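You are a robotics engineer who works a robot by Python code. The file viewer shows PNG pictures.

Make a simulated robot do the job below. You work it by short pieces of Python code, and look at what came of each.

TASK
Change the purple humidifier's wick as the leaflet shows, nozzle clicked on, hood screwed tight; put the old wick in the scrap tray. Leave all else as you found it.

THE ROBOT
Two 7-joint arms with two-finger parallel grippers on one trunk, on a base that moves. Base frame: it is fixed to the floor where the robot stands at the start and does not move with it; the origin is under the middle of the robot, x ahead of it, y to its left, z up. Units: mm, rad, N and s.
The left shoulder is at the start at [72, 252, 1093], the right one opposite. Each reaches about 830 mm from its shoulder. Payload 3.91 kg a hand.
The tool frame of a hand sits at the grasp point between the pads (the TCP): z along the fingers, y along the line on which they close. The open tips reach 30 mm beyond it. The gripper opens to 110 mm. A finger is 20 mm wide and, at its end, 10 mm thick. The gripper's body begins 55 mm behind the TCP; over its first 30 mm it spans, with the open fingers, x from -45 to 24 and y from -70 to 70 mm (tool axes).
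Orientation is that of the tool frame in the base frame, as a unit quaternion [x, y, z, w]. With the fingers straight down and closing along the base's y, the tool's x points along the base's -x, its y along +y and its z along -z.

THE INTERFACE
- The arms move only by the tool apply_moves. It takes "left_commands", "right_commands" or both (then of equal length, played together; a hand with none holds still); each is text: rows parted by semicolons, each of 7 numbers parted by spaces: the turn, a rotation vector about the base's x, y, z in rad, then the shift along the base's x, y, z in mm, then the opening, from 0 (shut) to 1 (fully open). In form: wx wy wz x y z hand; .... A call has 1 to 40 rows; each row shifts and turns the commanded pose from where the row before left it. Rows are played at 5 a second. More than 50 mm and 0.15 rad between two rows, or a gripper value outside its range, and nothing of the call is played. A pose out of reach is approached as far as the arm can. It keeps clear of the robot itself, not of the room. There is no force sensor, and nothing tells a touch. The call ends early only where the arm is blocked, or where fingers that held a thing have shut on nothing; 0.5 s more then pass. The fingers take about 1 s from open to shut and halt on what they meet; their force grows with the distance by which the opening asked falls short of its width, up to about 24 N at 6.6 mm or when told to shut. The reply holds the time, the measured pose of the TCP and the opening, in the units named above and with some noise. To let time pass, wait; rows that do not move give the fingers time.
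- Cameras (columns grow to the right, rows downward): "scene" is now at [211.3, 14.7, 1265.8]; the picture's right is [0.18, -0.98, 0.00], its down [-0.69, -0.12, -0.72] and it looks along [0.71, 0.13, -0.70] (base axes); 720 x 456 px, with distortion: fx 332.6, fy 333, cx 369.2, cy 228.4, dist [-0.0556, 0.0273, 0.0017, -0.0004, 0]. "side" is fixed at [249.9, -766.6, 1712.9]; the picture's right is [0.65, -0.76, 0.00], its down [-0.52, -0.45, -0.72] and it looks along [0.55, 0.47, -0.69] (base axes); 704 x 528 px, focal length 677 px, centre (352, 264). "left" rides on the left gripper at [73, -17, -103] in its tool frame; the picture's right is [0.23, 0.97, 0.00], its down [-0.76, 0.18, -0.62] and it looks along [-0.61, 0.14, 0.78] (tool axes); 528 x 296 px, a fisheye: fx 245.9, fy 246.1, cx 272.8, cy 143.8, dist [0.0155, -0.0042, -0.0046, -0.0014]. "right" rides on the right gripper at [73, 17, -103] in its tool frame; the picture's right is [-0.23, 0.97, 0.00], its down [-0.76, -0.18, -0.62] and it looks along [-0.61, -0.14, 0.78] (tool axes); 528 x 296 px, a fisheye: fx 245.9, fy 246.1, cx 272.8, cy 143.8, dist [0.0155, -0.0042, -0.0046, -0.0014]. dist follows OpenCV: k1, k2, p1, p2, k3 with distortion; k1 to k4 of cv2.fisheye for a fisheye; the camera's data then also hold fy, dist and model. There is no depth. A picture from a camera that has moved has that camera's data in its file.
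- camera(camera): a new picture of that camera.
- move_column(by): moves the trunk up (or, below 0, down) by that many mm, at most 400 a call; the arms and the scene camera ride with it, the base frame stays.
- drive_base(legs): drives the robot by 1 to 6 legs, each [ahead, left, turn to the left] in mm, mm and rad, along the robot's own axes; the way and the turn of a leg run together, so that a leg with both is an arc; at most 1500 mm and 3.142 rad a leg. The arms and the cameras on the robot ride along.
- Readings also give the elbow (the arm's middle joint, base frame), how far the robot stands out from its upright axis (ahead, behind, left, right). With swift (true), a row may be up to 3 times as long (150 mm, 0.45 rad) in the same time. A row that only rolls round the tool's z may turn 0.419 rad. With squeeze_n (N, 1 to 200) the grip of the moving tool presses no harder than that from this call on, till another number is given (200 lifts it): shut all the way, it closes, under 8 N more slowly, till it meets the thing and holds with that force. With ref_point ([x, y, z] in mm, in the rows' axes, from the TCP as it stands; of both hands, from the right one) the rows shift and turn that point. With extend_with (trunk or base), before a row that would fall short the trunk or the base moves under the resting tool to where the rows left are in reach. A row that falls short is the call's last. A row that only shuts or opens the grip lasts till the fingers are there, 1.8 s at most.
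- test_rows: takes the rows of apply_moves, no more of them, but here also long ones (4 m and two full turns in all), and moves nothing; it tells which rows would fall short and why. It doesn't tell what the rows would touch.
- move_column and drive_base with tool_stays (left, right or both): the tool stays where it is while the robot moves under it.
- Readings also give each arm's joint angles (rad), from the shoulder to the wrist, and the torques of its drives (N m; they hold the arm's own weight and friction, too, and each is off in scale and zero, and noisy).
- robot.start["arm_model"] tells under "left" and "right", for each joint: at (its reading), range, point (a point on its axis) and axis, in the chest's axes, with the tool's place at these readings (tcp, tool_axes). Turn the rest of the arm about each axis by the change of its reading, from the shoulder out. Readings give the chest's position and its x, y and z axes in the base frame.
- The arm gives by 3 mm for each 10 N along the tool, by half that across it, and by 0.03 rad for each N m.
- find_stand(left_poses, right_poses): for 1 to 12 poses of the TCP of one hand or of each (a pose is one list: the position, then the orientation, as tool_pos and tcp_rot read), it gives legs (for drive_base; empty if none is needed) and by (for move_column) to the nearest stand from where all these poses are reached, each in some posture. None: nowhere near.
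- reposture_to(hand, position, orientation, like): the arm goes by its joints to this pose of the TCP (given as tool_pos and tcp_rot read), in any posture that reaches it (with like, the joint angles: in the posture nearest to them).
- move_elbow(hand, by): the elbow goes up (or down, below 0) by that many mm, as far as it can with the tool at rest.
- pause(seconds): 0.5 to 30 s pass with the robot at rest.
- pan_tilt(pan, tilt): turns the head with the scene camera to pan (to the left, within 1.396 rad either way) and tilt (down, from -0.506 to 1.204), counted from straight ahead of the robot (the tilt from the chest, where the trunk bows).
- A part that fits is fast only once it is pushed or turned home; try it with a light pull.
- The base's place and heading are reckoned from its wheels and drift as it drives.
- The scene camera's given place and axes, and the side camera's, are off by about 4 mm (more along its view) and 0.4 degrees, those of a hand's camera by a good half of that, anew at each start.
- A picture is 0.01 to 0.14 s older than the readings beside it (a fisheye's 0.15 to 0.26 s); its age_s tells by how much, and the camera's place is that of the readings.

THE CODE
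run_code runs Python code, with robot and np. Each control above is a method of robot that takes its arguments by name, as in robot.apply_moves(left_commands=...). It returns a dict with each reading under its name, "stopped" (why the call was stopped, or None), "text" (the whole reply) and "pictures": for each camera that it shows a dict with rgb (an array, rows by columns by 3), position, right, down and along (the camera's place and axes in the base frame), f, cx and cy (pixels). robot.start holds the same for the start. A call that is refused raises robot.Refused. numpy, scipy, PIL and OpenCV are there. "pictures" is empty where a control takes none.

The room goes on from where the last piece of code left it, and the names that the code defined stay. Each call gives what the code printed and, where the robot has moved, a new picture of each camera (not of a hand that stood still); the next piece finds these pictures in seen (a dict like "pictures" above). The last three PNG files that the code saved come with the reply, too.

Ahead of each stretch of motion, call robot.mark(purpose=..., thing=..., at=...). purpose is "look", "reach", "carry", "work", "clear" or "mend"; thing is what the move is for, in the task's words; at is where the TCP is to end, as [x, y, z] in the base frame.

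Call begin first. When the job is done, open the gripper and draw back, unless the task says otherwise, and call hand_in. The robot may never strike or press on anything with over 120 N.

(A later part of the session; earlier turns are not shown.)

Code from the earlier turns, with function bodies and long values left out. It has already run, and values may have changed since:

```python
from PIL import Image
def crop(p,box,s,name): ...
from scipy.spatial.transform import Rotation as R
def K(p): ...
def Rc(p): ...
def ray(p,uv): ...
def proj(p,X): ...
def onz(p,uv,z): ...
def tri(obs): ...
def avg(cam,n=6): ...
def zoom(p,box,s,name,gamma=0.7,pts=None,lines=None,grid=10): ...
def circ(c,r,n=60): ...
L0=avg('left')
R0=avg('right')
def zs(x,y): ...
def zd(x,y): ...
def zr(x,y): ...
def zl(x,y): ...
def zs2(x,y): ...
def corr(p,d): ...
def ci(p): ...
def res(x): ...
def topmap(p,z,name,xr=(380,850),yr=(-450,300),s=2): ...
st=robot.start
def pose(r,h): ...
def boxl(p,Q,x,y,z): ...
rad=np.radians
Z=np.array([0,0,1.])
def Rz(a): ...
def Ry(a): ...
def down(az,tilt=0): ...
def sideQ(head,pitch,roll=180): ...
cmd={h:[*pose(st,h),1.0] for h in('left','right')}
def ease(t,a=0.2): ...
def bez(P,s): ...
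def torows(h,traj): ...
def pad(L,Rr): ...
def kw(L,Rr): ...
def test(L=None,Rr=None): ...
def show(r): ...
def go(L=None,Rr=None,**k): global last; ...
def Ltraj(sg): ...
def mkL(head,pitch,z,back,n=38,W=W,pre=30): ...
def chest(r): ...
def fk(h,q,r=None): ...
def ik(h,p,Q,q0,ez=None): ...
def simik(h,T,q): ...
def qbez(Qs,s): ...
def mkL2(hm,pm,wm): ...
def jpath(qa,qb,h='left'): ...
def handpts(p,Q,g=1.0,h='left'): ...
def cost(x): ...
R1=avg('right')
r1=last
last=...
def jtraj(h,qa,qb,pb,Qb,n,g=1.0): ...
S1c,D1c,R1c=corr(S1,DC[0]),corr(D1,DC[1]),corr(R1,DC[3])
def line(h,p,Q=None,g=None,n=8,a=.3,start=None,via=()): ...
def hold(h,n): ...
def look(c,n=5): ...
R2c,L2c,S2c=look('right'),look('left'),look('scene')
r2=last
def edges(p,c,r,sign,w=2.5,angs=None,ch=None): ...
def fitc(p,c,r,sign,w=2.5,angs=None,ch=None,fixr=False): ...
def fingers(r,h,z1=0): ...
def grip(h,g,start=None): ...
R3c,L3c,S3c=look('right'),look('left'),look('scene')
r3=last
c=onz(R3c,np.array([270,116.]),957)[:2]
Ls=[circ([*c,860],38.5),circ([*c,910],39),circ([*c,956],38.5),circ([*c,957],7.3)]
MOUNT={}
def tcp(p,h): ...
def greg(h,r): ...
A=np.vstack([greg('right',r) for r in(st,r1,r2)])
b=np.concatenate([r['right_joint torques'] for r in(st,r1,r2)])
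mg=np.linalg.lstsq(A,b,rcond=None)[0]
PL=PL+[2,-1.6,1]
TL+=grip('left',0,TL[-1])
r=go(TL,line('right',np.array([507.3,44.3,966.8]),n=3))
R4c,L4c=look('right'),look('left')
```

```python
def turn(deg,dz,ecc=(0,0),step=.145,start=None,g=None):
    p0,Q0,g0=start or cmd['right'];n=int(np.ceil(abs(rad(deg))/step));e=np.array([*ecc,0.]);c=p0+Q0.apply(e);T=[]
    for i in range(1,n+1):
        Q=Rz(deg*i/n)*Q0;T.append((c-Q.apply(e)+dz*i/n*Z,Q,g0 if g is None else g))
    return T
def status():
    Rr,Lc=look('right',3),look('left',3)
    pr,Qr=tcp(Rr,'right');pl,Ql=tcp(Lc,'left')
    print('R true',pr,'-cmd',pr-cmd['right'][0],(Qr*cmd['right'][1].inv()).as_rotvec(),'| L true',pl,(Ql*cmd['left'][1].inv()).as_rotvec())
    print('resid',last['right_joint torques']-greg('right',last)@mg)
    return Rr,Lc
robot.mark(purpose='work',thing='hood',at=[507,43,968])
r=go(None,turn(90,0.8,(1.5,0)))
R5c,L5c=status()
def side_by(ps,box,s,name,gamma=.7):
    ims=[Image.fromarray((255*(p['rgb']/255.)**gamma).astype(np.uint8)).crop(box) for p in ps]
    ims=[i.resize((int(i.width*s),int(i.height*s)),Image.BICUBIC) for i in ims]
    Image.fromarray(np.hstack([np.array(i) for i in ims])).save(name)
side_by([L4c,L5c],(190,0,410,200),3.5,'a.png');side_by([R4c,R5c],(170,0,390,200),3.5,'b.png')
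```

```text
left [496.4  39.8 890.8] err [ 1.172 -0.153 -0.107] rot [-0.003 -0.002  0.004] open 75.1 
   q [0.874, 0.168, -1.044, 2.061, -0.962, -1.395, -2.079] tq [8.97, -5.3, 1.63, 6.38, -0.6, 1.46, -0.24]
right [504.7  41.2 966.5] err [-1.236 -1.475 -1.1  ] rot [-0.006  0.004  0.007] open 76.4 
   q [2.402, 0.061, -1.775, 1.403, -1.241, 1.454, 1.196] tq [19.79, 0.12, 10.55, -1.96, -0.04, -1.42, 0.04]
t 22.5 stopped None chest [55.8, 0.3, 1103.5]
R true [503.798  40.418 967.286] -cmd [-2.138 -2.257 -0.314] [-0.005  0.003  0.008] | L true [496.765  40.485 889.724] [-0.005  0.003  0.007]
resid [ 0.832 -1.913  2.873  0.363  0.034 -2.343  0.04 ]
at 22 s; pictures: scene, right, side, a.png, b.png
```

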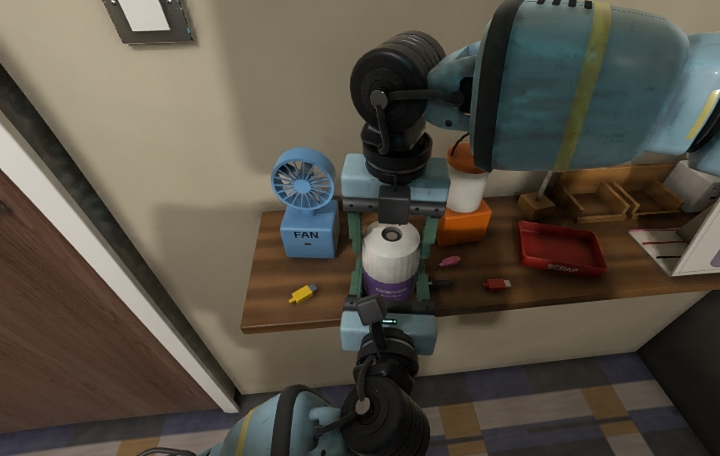

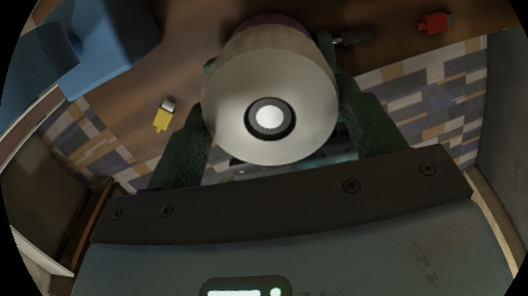

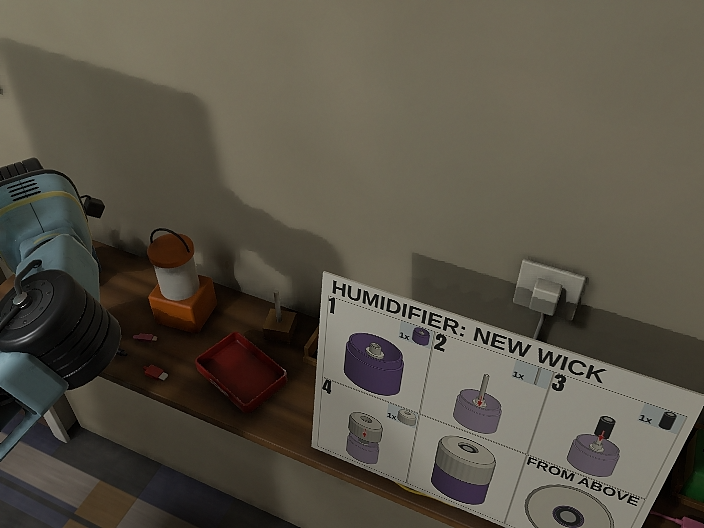

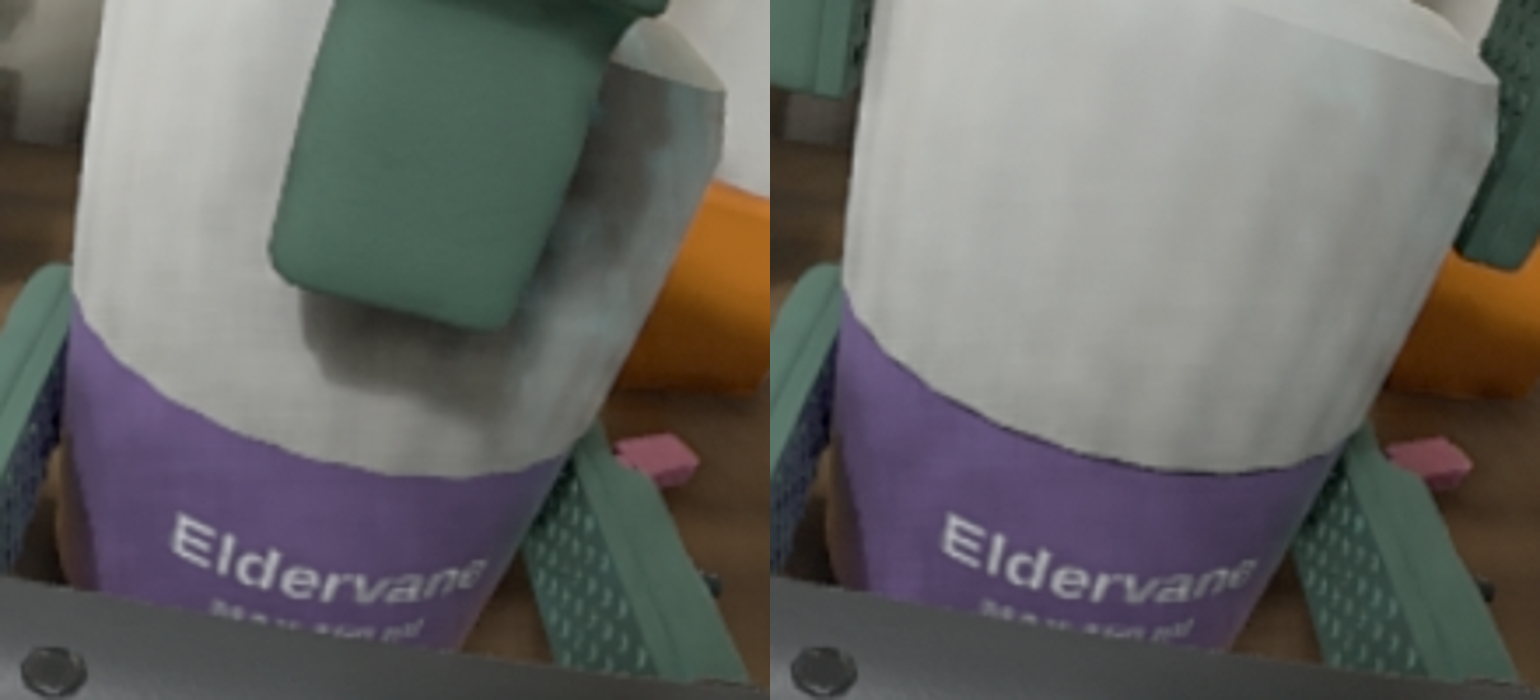

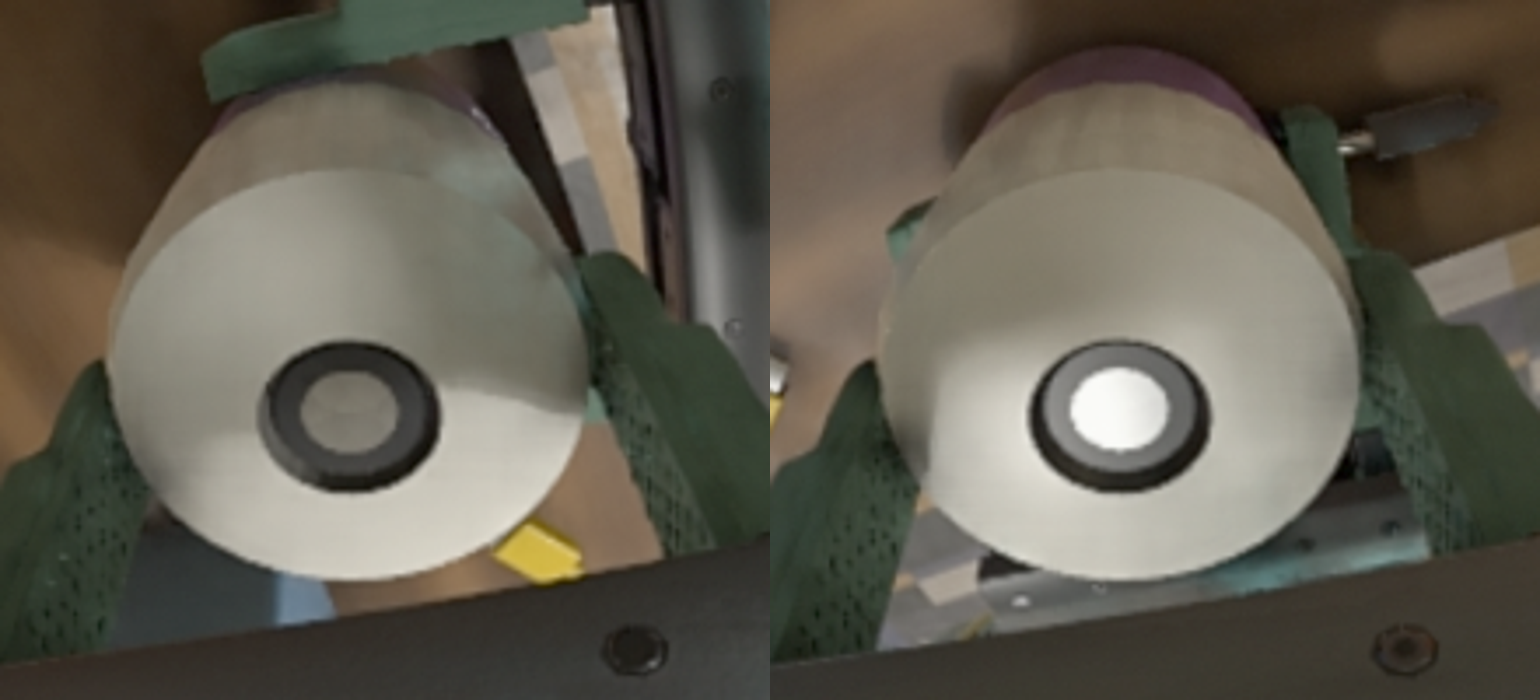

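```python
def turn2(deg,dz,c1,ecc,step,nb=4,start=None):
    p0,Q0,g0=start or cmd['right'];n=int(np.ceil(abs(rad(deg))/step));e=np.array([*ecc,0.]);c0=p0+Q0.apply(e);c1=np.r_[c1,c0[2]];T=[]
    for i in range(1,n+1):
        Q=Rz(deg*i/n)*Q0;c=c0+(c1-c0)*min(1,i/nb);T.append((c-Q.apply(e)+dz*i/n*Z,Q,g0))
    return T
ECC=(4.3,.5);CW=np.array([507.2,40.0])
robot.mark(purpose='work',thing='hood',at=[509,44,972])
try: r=go(None,turn2(235,4.5,CW,ECC,.3,2))
except robot.Refused as e:
    print('refused',e); r=go(None,turn2(235,4.5,CW,ECC,.147))
R6c,L6c=status()
side_by([L5c,L6c],(190,0,410,200),3.5,'a.png');side_by([R5c,R6c],(170,0,390,200),3.5,'b.png')
```

```text
refused row 1 steps farther than a row can; nothing moved
left [495.6  38.8 891.8] err [ 0.372 -1.153  0.893] rot [ 0.001 -0.002  0.006] open 75.1 
   q [0.874, 0.166, -1.047, 2.061, -0.963, -1.395, -2.082] tq [7.12, -3.11, 2.87, 4.61, 0.16, 0.17, 0.0]
right [509.5  42.8 970.6] err [-0.283 -0.674 -1.5  ] rot [-0.005 -0.003 -0.002] open 76.4 
   q [2.22, 0.065, -1.527, 1.377, -1.464, 1.649, -2.871] tq [22.92, 0.2, 12.17, -0.88, 0.17, 0.08, 0.08]
t 28.4 stopped None chest [55.0, -1.1, 1103.4]
R true [509.912  43.185 970.738] -cmd [ 0.128 -0.289 -1.362] [-0.006 -0.003 -0.001] | L true [495.018  40.252 890.306] [0.    0.    0.007]
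resid [ 3.259 -0.662  3.829 -0.174  0.473 -0.517  0.08 ]
at 28 s; pictures: scene, right, left, side, a.png, b.png
```

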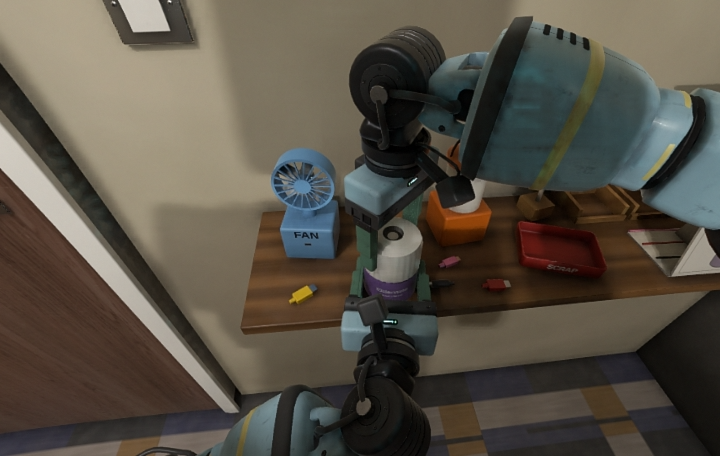

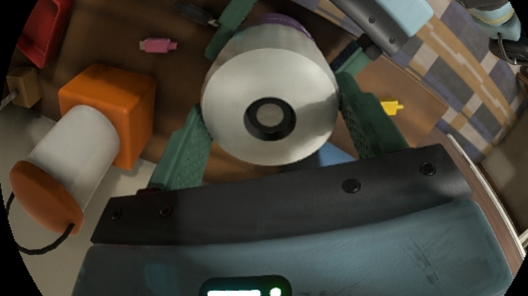

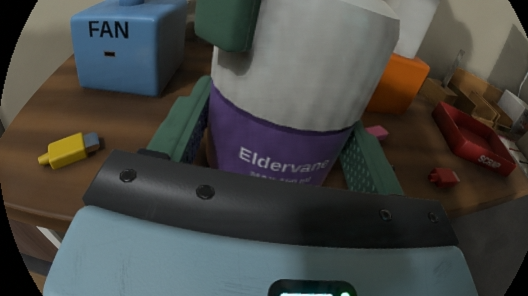

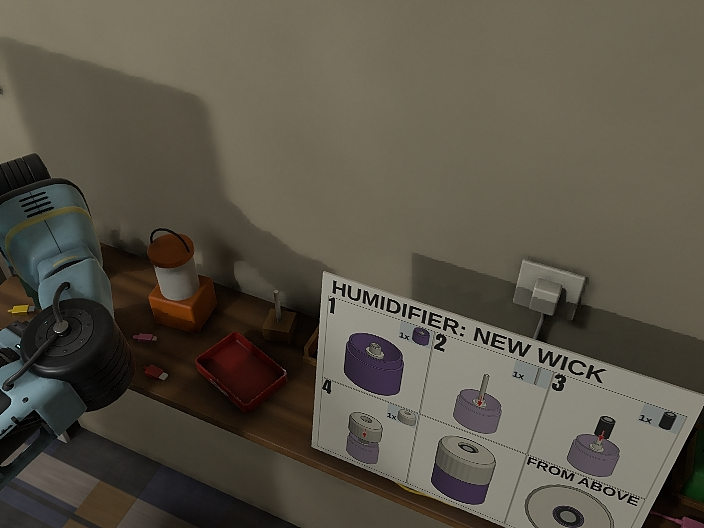

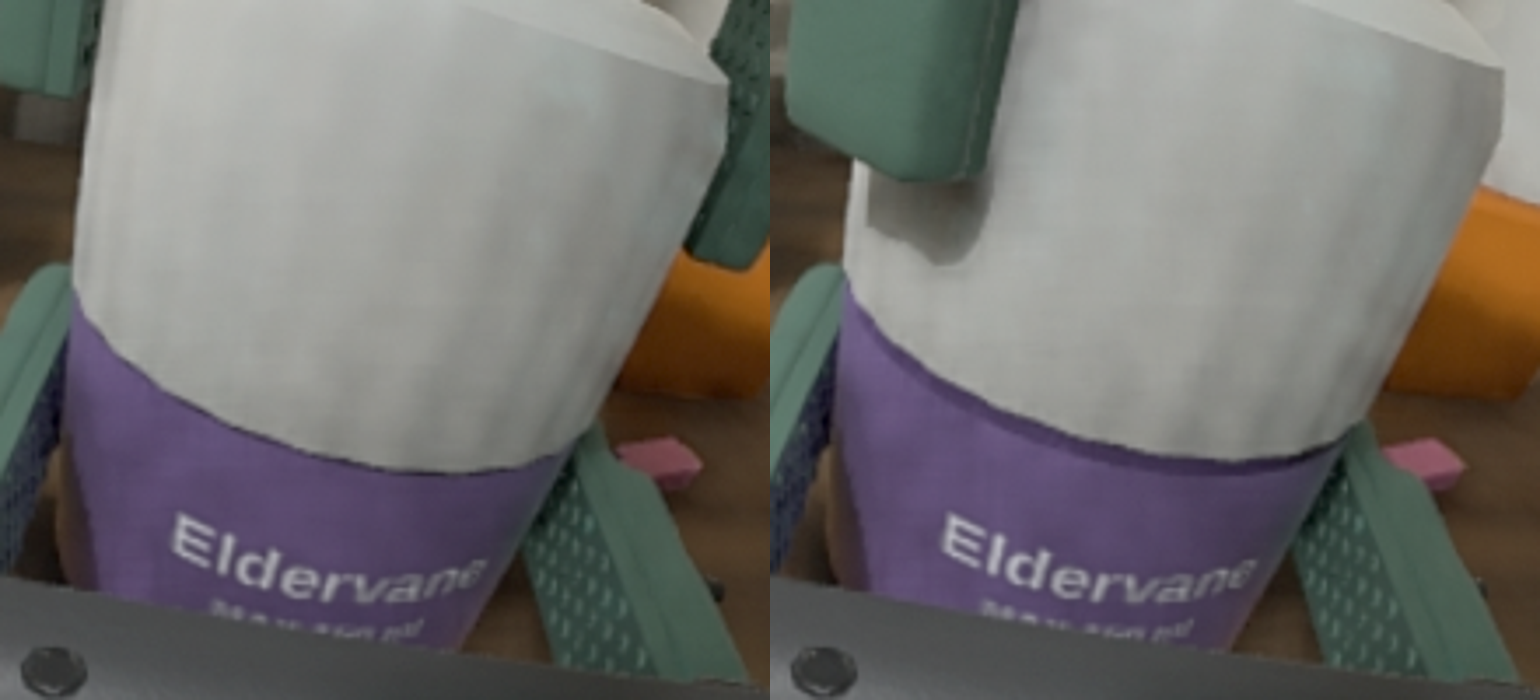

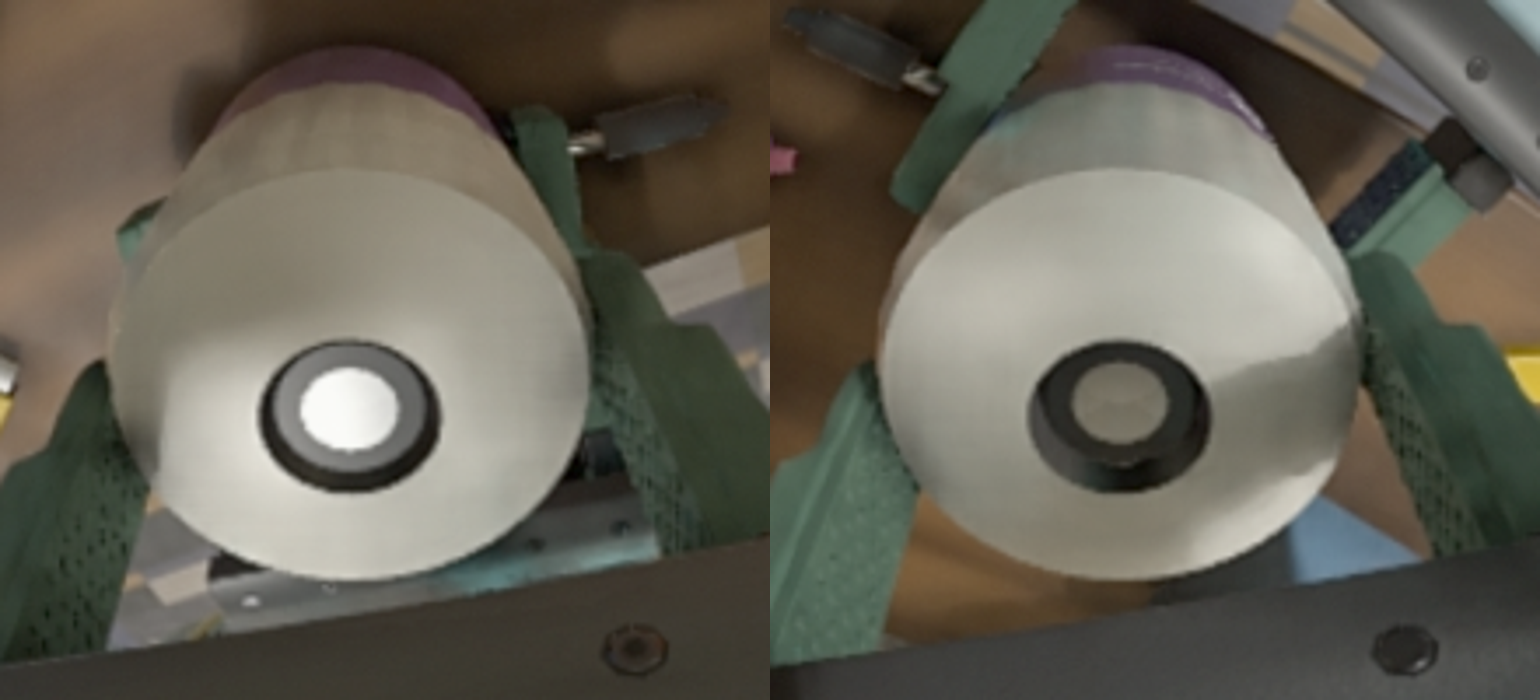

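```python
robot.mark(purpose='reach',thing='hood',at=[507,40,962])
T=grip('right',.86);T+=line('right',np.r_[CW,962.],n=2,a=0,start=T[-1])
r=go(None,T);R7c,L7c=status()
r=go(None,turn(-165,0,step=.415));R8c,L8c=status()
r=go(None,turn(-163,0,step=.415));R9c,L9c=status()
for p in(R7c,R8c,R9c):
    for z in(958,961):
        c,rr,e=fitc(p,[*CW,z],7.3,-1,w=3);print(z,c,rr,e,proj(p,c))
side_by([R7c,R8c,R9c],(220,80,320,180),5,'b.png')
```

```text
left [494.5  39.2 890.8] err [-0.728 -0.753 -0.107] rot [0.002 0.001 0.001] open 75.1 
   q [0.874, 0.168, -1.047, 2.063, -0.962, -1.395, -2.084] tq [8.98, -4.27, 3.8, 6.1, -1.04, 0.62, 0.02]
right [507.6  39.2 963.7] err [ 0.4 -0.8  1.7] rot [0.004 0.    0.   ] open 94.3 
   q [2.224, 0.086, -1.548, 1.407, -1.454, 1.62, -2.864] tq [19.34, 0.74, 9.54, -0.8, 0.09, 0.09, 0.07]
t 29.6 stopped None chest [54.1, 1.6, 1103.1]
R true [507.17   38.908 965.256] -cmd [-0.03  -1.092  3.256] [ 0.003 -0.002 -0.002] | L true [493.016  38.46  888.888] [0.001 0.002 0.002]
resid [-0.24  -0.239  0.035  0.124  0.085  0.558  0.07 ]
left [494.5  39.  890.8] err [-0.728 -0.953 -0.107] rot [ 0.002 -0.002  0.004] open 75.1 
   q [0.871, 0.169, -1.049, 2.058, -0.963, -1.391, -2.077] tq [9.8, -3.57, 3.82, 6.63, -0.97, 0.45, -0.04]
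right [506.5  40.9 964.9] err [-0.7  0.9  2.9] rot [-0.001  0.004 -0.005] open 94.3 
   q [2.309, 0.077, -1.672, 1.401, -1.346, 1.525, 0.003] tq [18.97, 0.44, 9.38, -1.04, 0.08, 0.11, 0.03]
t 31.5 stopped None chest [54.1, -1.4, 1103.8]
R true [506.622  40.861 965.045] -cmd [-0.578  0.861  3.045] [-0.001  0.002 -0.003] | L true [492.972  38.314 888.86 ] [0.002 0.001 0.001]
resid [-0.053 -1.156  0.5    0.689 -0.27   0.049  0.03 ]
left [494.5  39.1 890.8] err [-0.728 -0.853 -0.107] rot [0.002 0.001 0.004] open 75.1 
   q [0.873, 0.168, -1.047, 2.061, -0.962, -1.393, -2.08] tq [9.36, -3.73, 3.89, 6.53, -1.13, 0.44, -0.04]
right [506.9  41.1 964.4] err [-0.3  1.1  2.4] rot [ 0.001 -0.004 -0.001] open 94.3 
   q [2.494, 0.037, -1.918, 1.407, -1.117, 1.332, 2.782] tq [18.71, 1.74, 8.88, -3.01, 0.15, 0.11, 0.07]
t 33.3 stopped None chest [55.9, -0.5, 1103.7]
R true [506.275  40.185 963.863] -cmd [-0.925  0.185  1.863] [ 0.001 -0.004 -0.001] | L true [492.941  38.406 888.923] [0.001 0.002 0.001]
resid [-0.669 -1.374  0.698  0.744  0.473  0.457  0.07 ]
958 [507.377  39.089 958.   ] 7.376780552425654 0.08967956358133433 [270.453 123.157]
961 [505.972  37.63  961.   ] 7.169123040158747 0.08566916127324298 [270.439 123.161]
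958 [505.895  37.29  958.   ] 7.503743197265905 0.08718022964277727 [272.484 128.275]
961 [506.891  39.133 961.   ] 7.30737501064643 0.09985458103158829 [272.48  128.304]
958 [506.668  40.547 958.   ] 7.355741580970495 0.08964837278331972 [269.939 124.874]
961 [506.223  38.54  961.   ] 7.146204933541845 0.08978576561186369 [269.936 124.871]
at 33 s; pictures: scene, right, side, b.png
```

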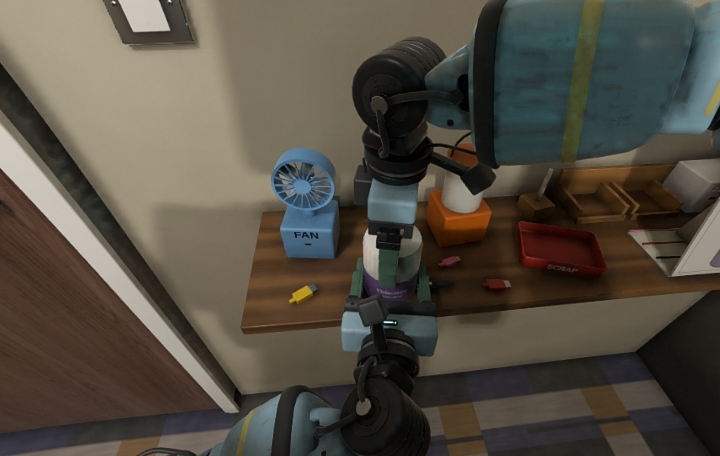

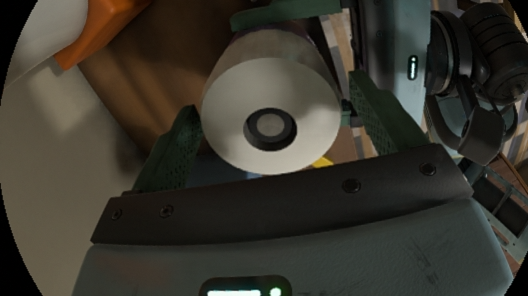

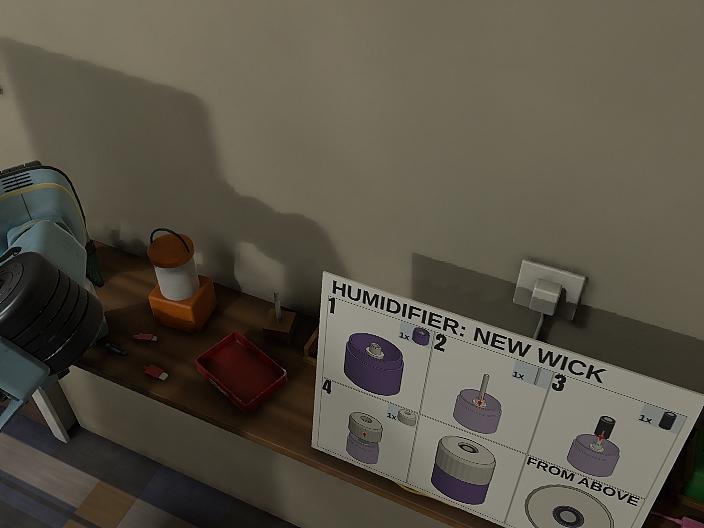

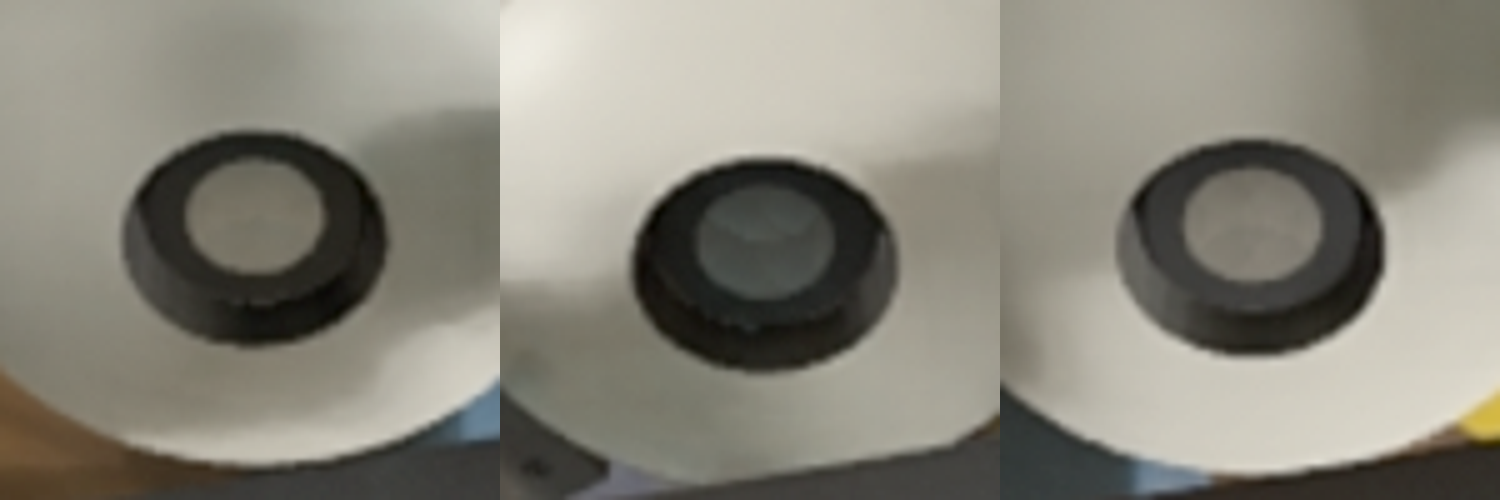

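```python
def shift(h,d,n=1,g=None,start=None,a=0):
    s=start or cmd[h];return line(h,s[0]+np.array(d,float),g=g,n=n,a=a,start=s)
robot.mark(purpose='work',thing='hood',at=[507,39,968])
T=shift('right',[0,-1.4,1],g=.76);T+=grip('right',0,T[-1]);T+=shift('right',[0,0,2.5],start=T[-1]);T+=turn(165,0,step=.415,start=T[-1]);T+=shift('right',[0,0,3],start=T[-1])
r=go(None,T);R10c,L10c=status()
side_by([L9c,L10c],(190,0,410,200),3.5,'a.png');side_by([R9c,R10c],(170,0,390,200),3.5,'b.png')
```

```text
left [495.4  38.3 892.5] err [ 0.172 -1.653  1.593] rot [ 0.005 -0.003  0.004] open 75.1 
   q [0.876, 0.166, -1.049, 2.065, -0.963, -1.396, -2.091] tq [7.64, -2.4, 3.52, 4.3, -0.07, -0.11, 0.17]
right [505.4  39.6 966.8] err [-1.8  1.  -1.7] rot [-0.002 -0.001 -0.001] open 76.7 
   q [2.323, 0.08, -1.672, 1.407, -1.34, 1.529, -0.033] tq [23.21, 1.58, 12.22, -0.43, 0.58, 0.33, 0.13]
t 36.0 stopped None chest [54.7, -0.4, 1103.2]
R true [506.165  38.026 966.337] -cmd [-1.035 -0.574 -2.163] [-0.004 -0.003 -0.001] | L true [494.199  38.451 891.169] [0.006 0.    0.004]
resid [ 3.729 -0.009  3.663  1.354  0.822  0.052  0.13 ]
at 36 s; pictures: scene, right, left, side, a.png, b.png
```

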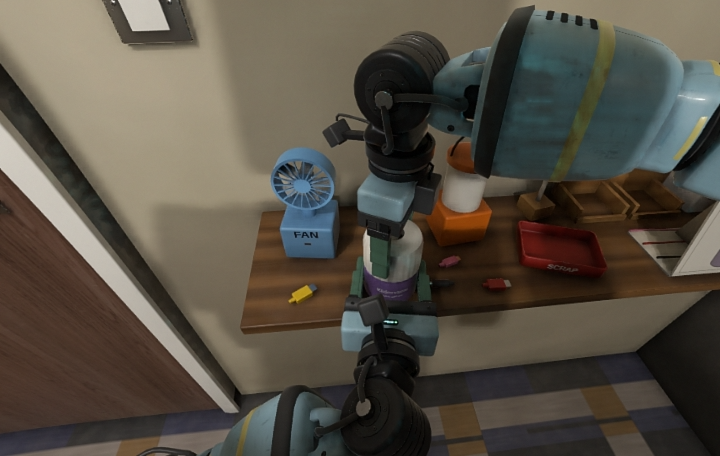

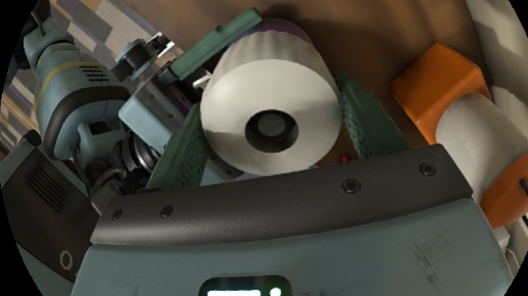

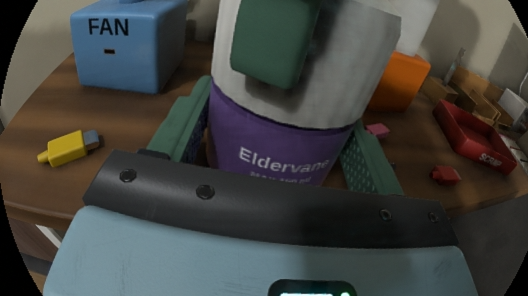

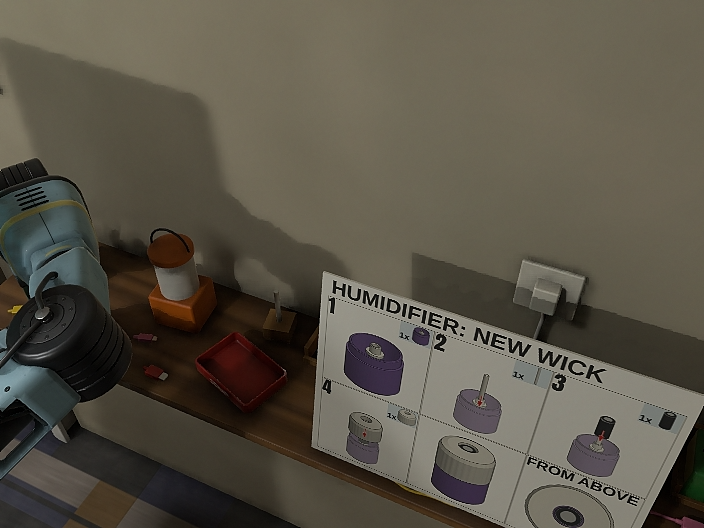

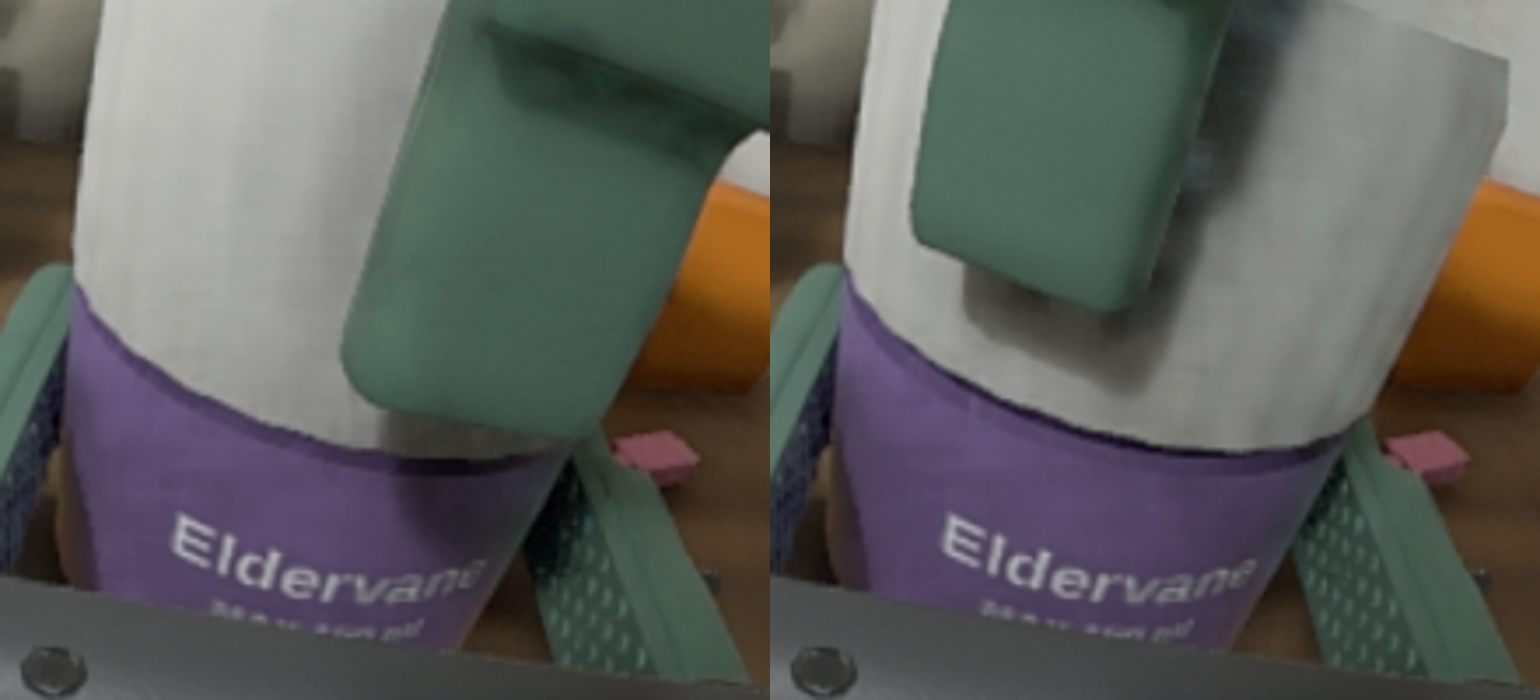

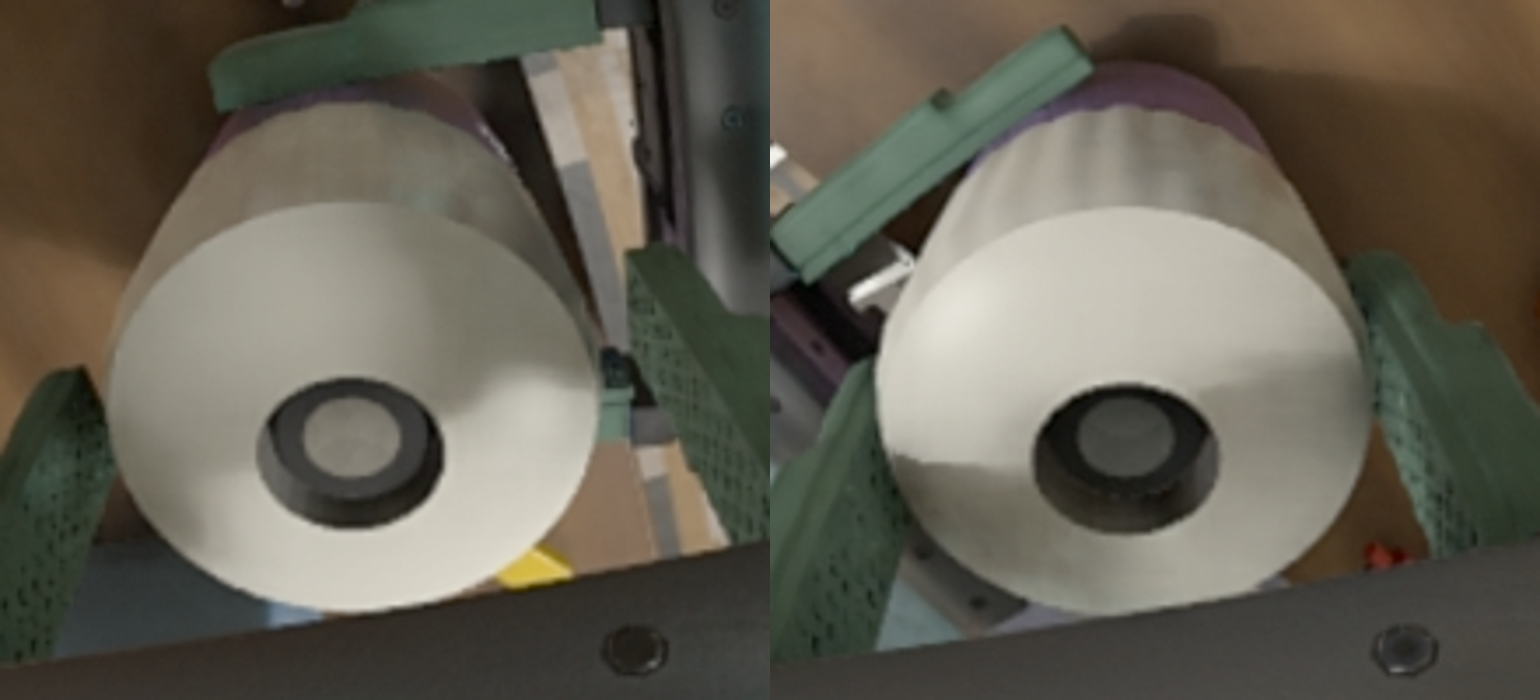

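```python
robot.mark(purpose='work',thing='hood',at=[507,39,970])
T=turn(163,0,step=.415);T+=shift('right',[0,0,2],start=T[-1])
r=go(None,T);R11c,L11c=status()
side_by([L10c,L11c],(190,0,410,200),3.5,'a.png');side_by([R10c,R11c],(170,0,390,200),3.5,'b.png')
```

```text
left [496.1  38.7 891.2] err [ 0.872 -1.253  0.293] rot [0.001 0.001 0.003] open 75.1 
   q [0.873, 0.166, -1.047, 2.061, -0.962, -1.393, -2.082] tq [9.46, -3.35, 4.41, 6.34, -1.22, 0.41, 0.01]
right [505.6  39.  970.9] err [-1.6  0.4  0.4] rot [-0.003  0.001  0.   ] open 76.7 
   q [2.224, 0.086, -1.527, 1.403, -1.459, 1.646, -2.866] tq [19.18, -0.12, 10.08, -0.08, 0.21, 0.24, 0.13]
t 38.0 stopped None chest [54.6, 0.6, 1102.8]
R true [506.386  37.783 970.789] -cmd [-0.814 -0.817  0.289] [-0.002 -0.002  0.   ] | L true [495.208  38.955 888.786] [0.001 0.002 0.001]
resid [-0.511 -1.02   1.24   0.713  0.472  0.09   0.13 ]
at 38 s; pictures: scene, right, left, side, a.png, b.png
```

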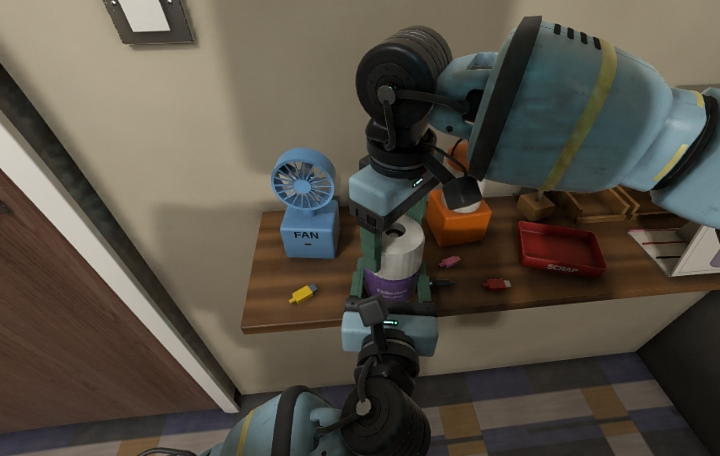

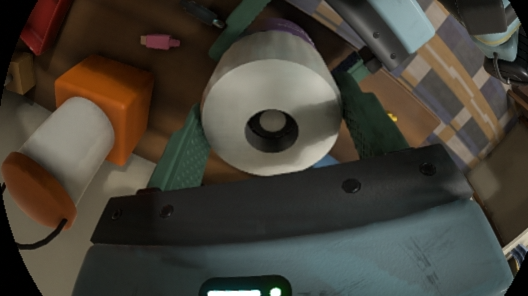

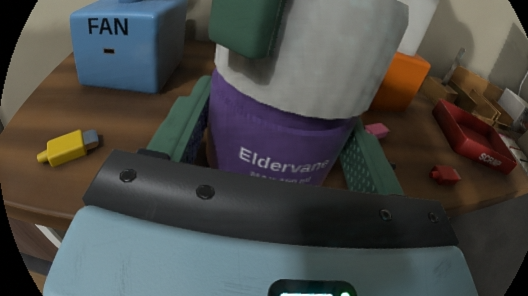

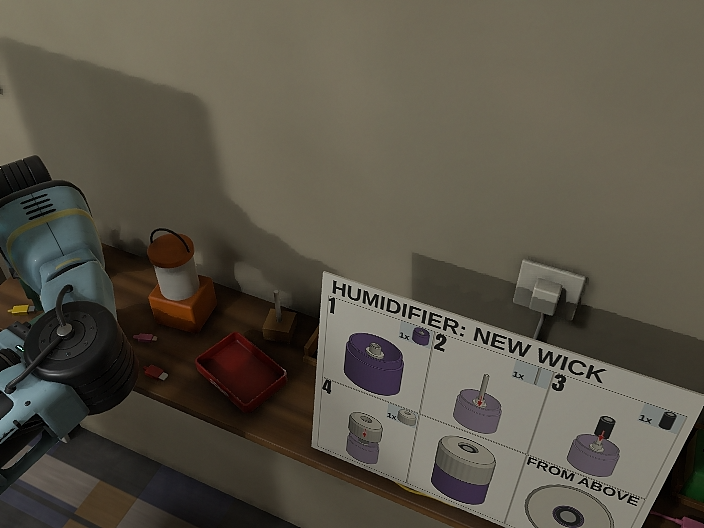

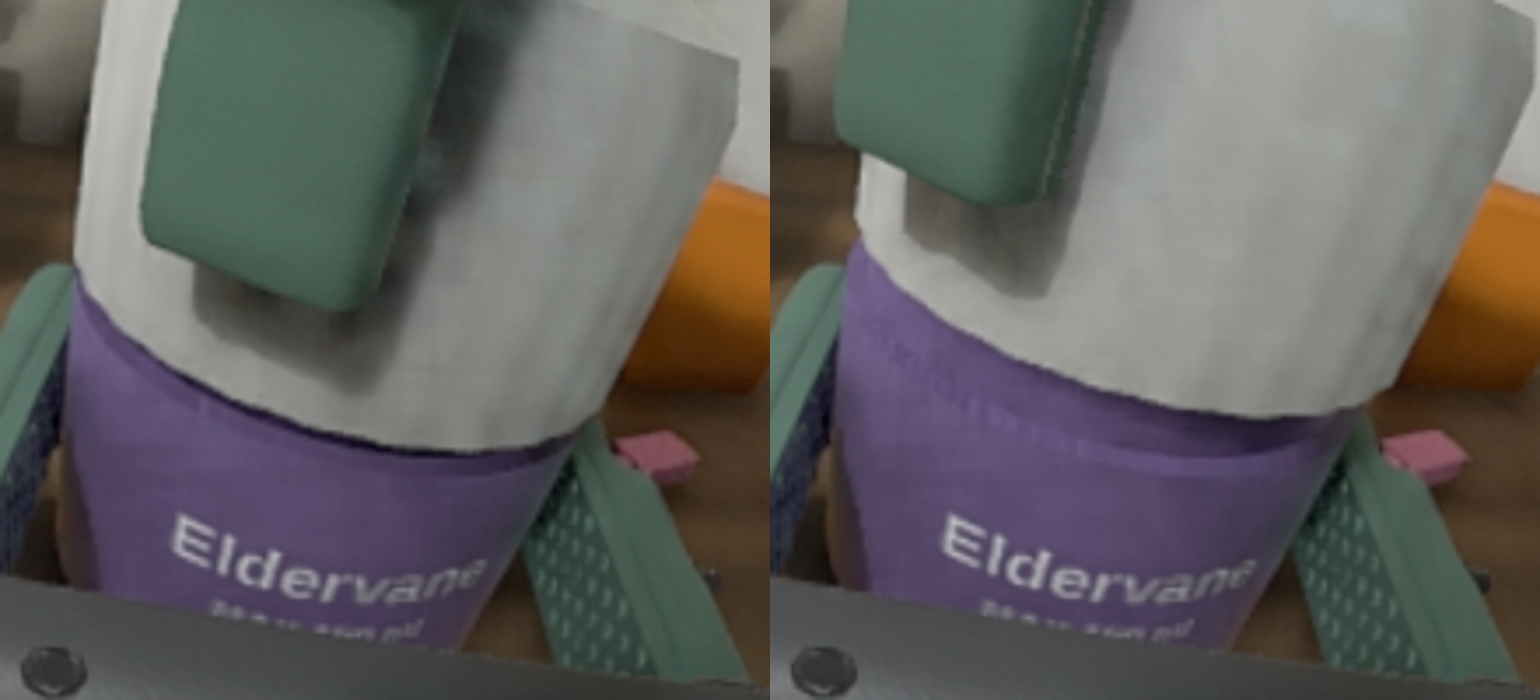

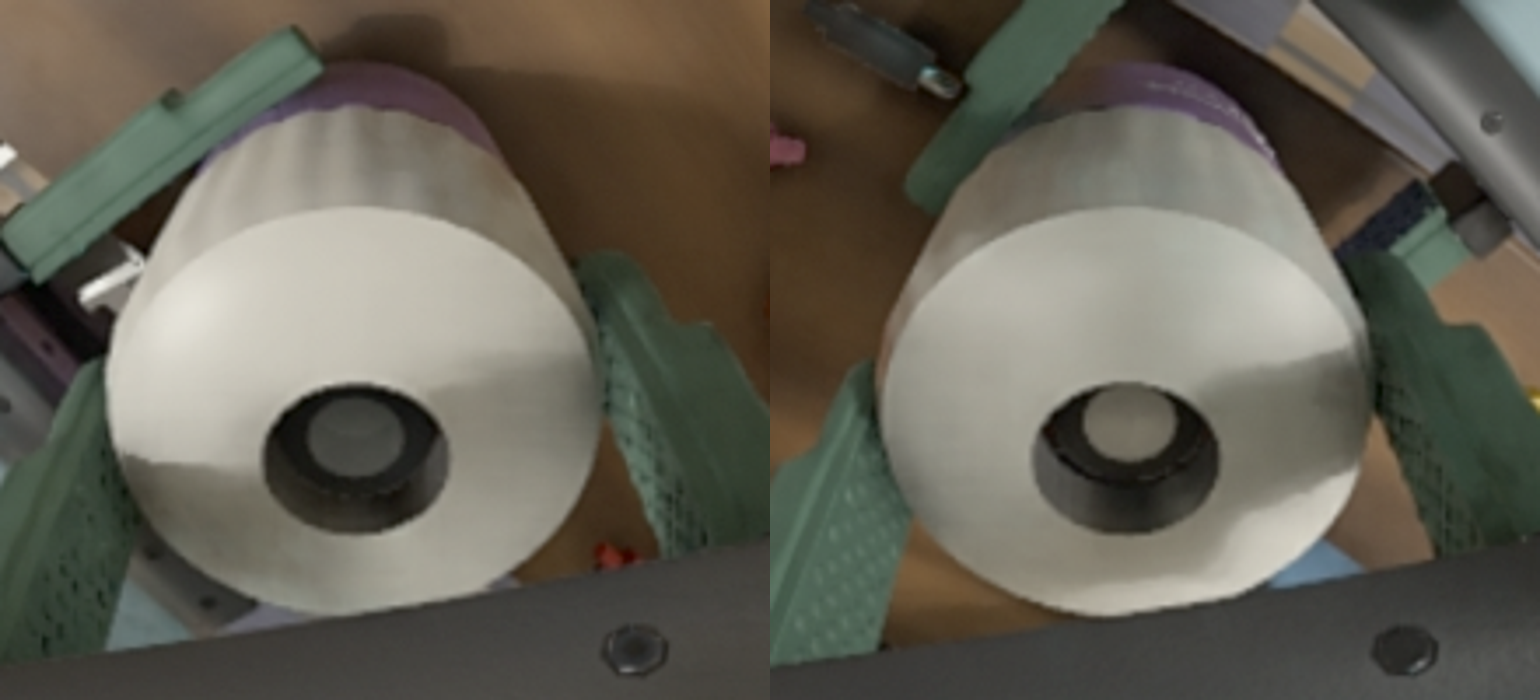

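```python
def ek(p,z): c,_,_=fitc(p,onz(p,np.array(z[0]),z[1]),7.3,-1,w=2);return proj(p,c)
for p in(R1c,R2c): print(fitc(p,[591,52,960],7.3,-1,w=1.5))
H0=np.array([591.0,51.8])
for z in(860,): 
    zoom(L2c,(210,10,340,120),9,'a.png',lines=[circ([*H0,861],38),circ([*H0,911],38.7)])
zoom(R5c,(130,0,470,150),4.5,'b.png')
zoom(R6c,(0,0,528,296),3,'c.png',grid=20)
```

```text
(array([591.419,  52.563, 960.   ]), np.float64(7.214382678599669), np.float64(0.0539480813351072))
(array([590.636,  50.646, 960.   ]), np.float64(7.065255365764883), np.float64(0.054447618654806185))
at 38 s; pictures: a.png, b.png, c.png
```

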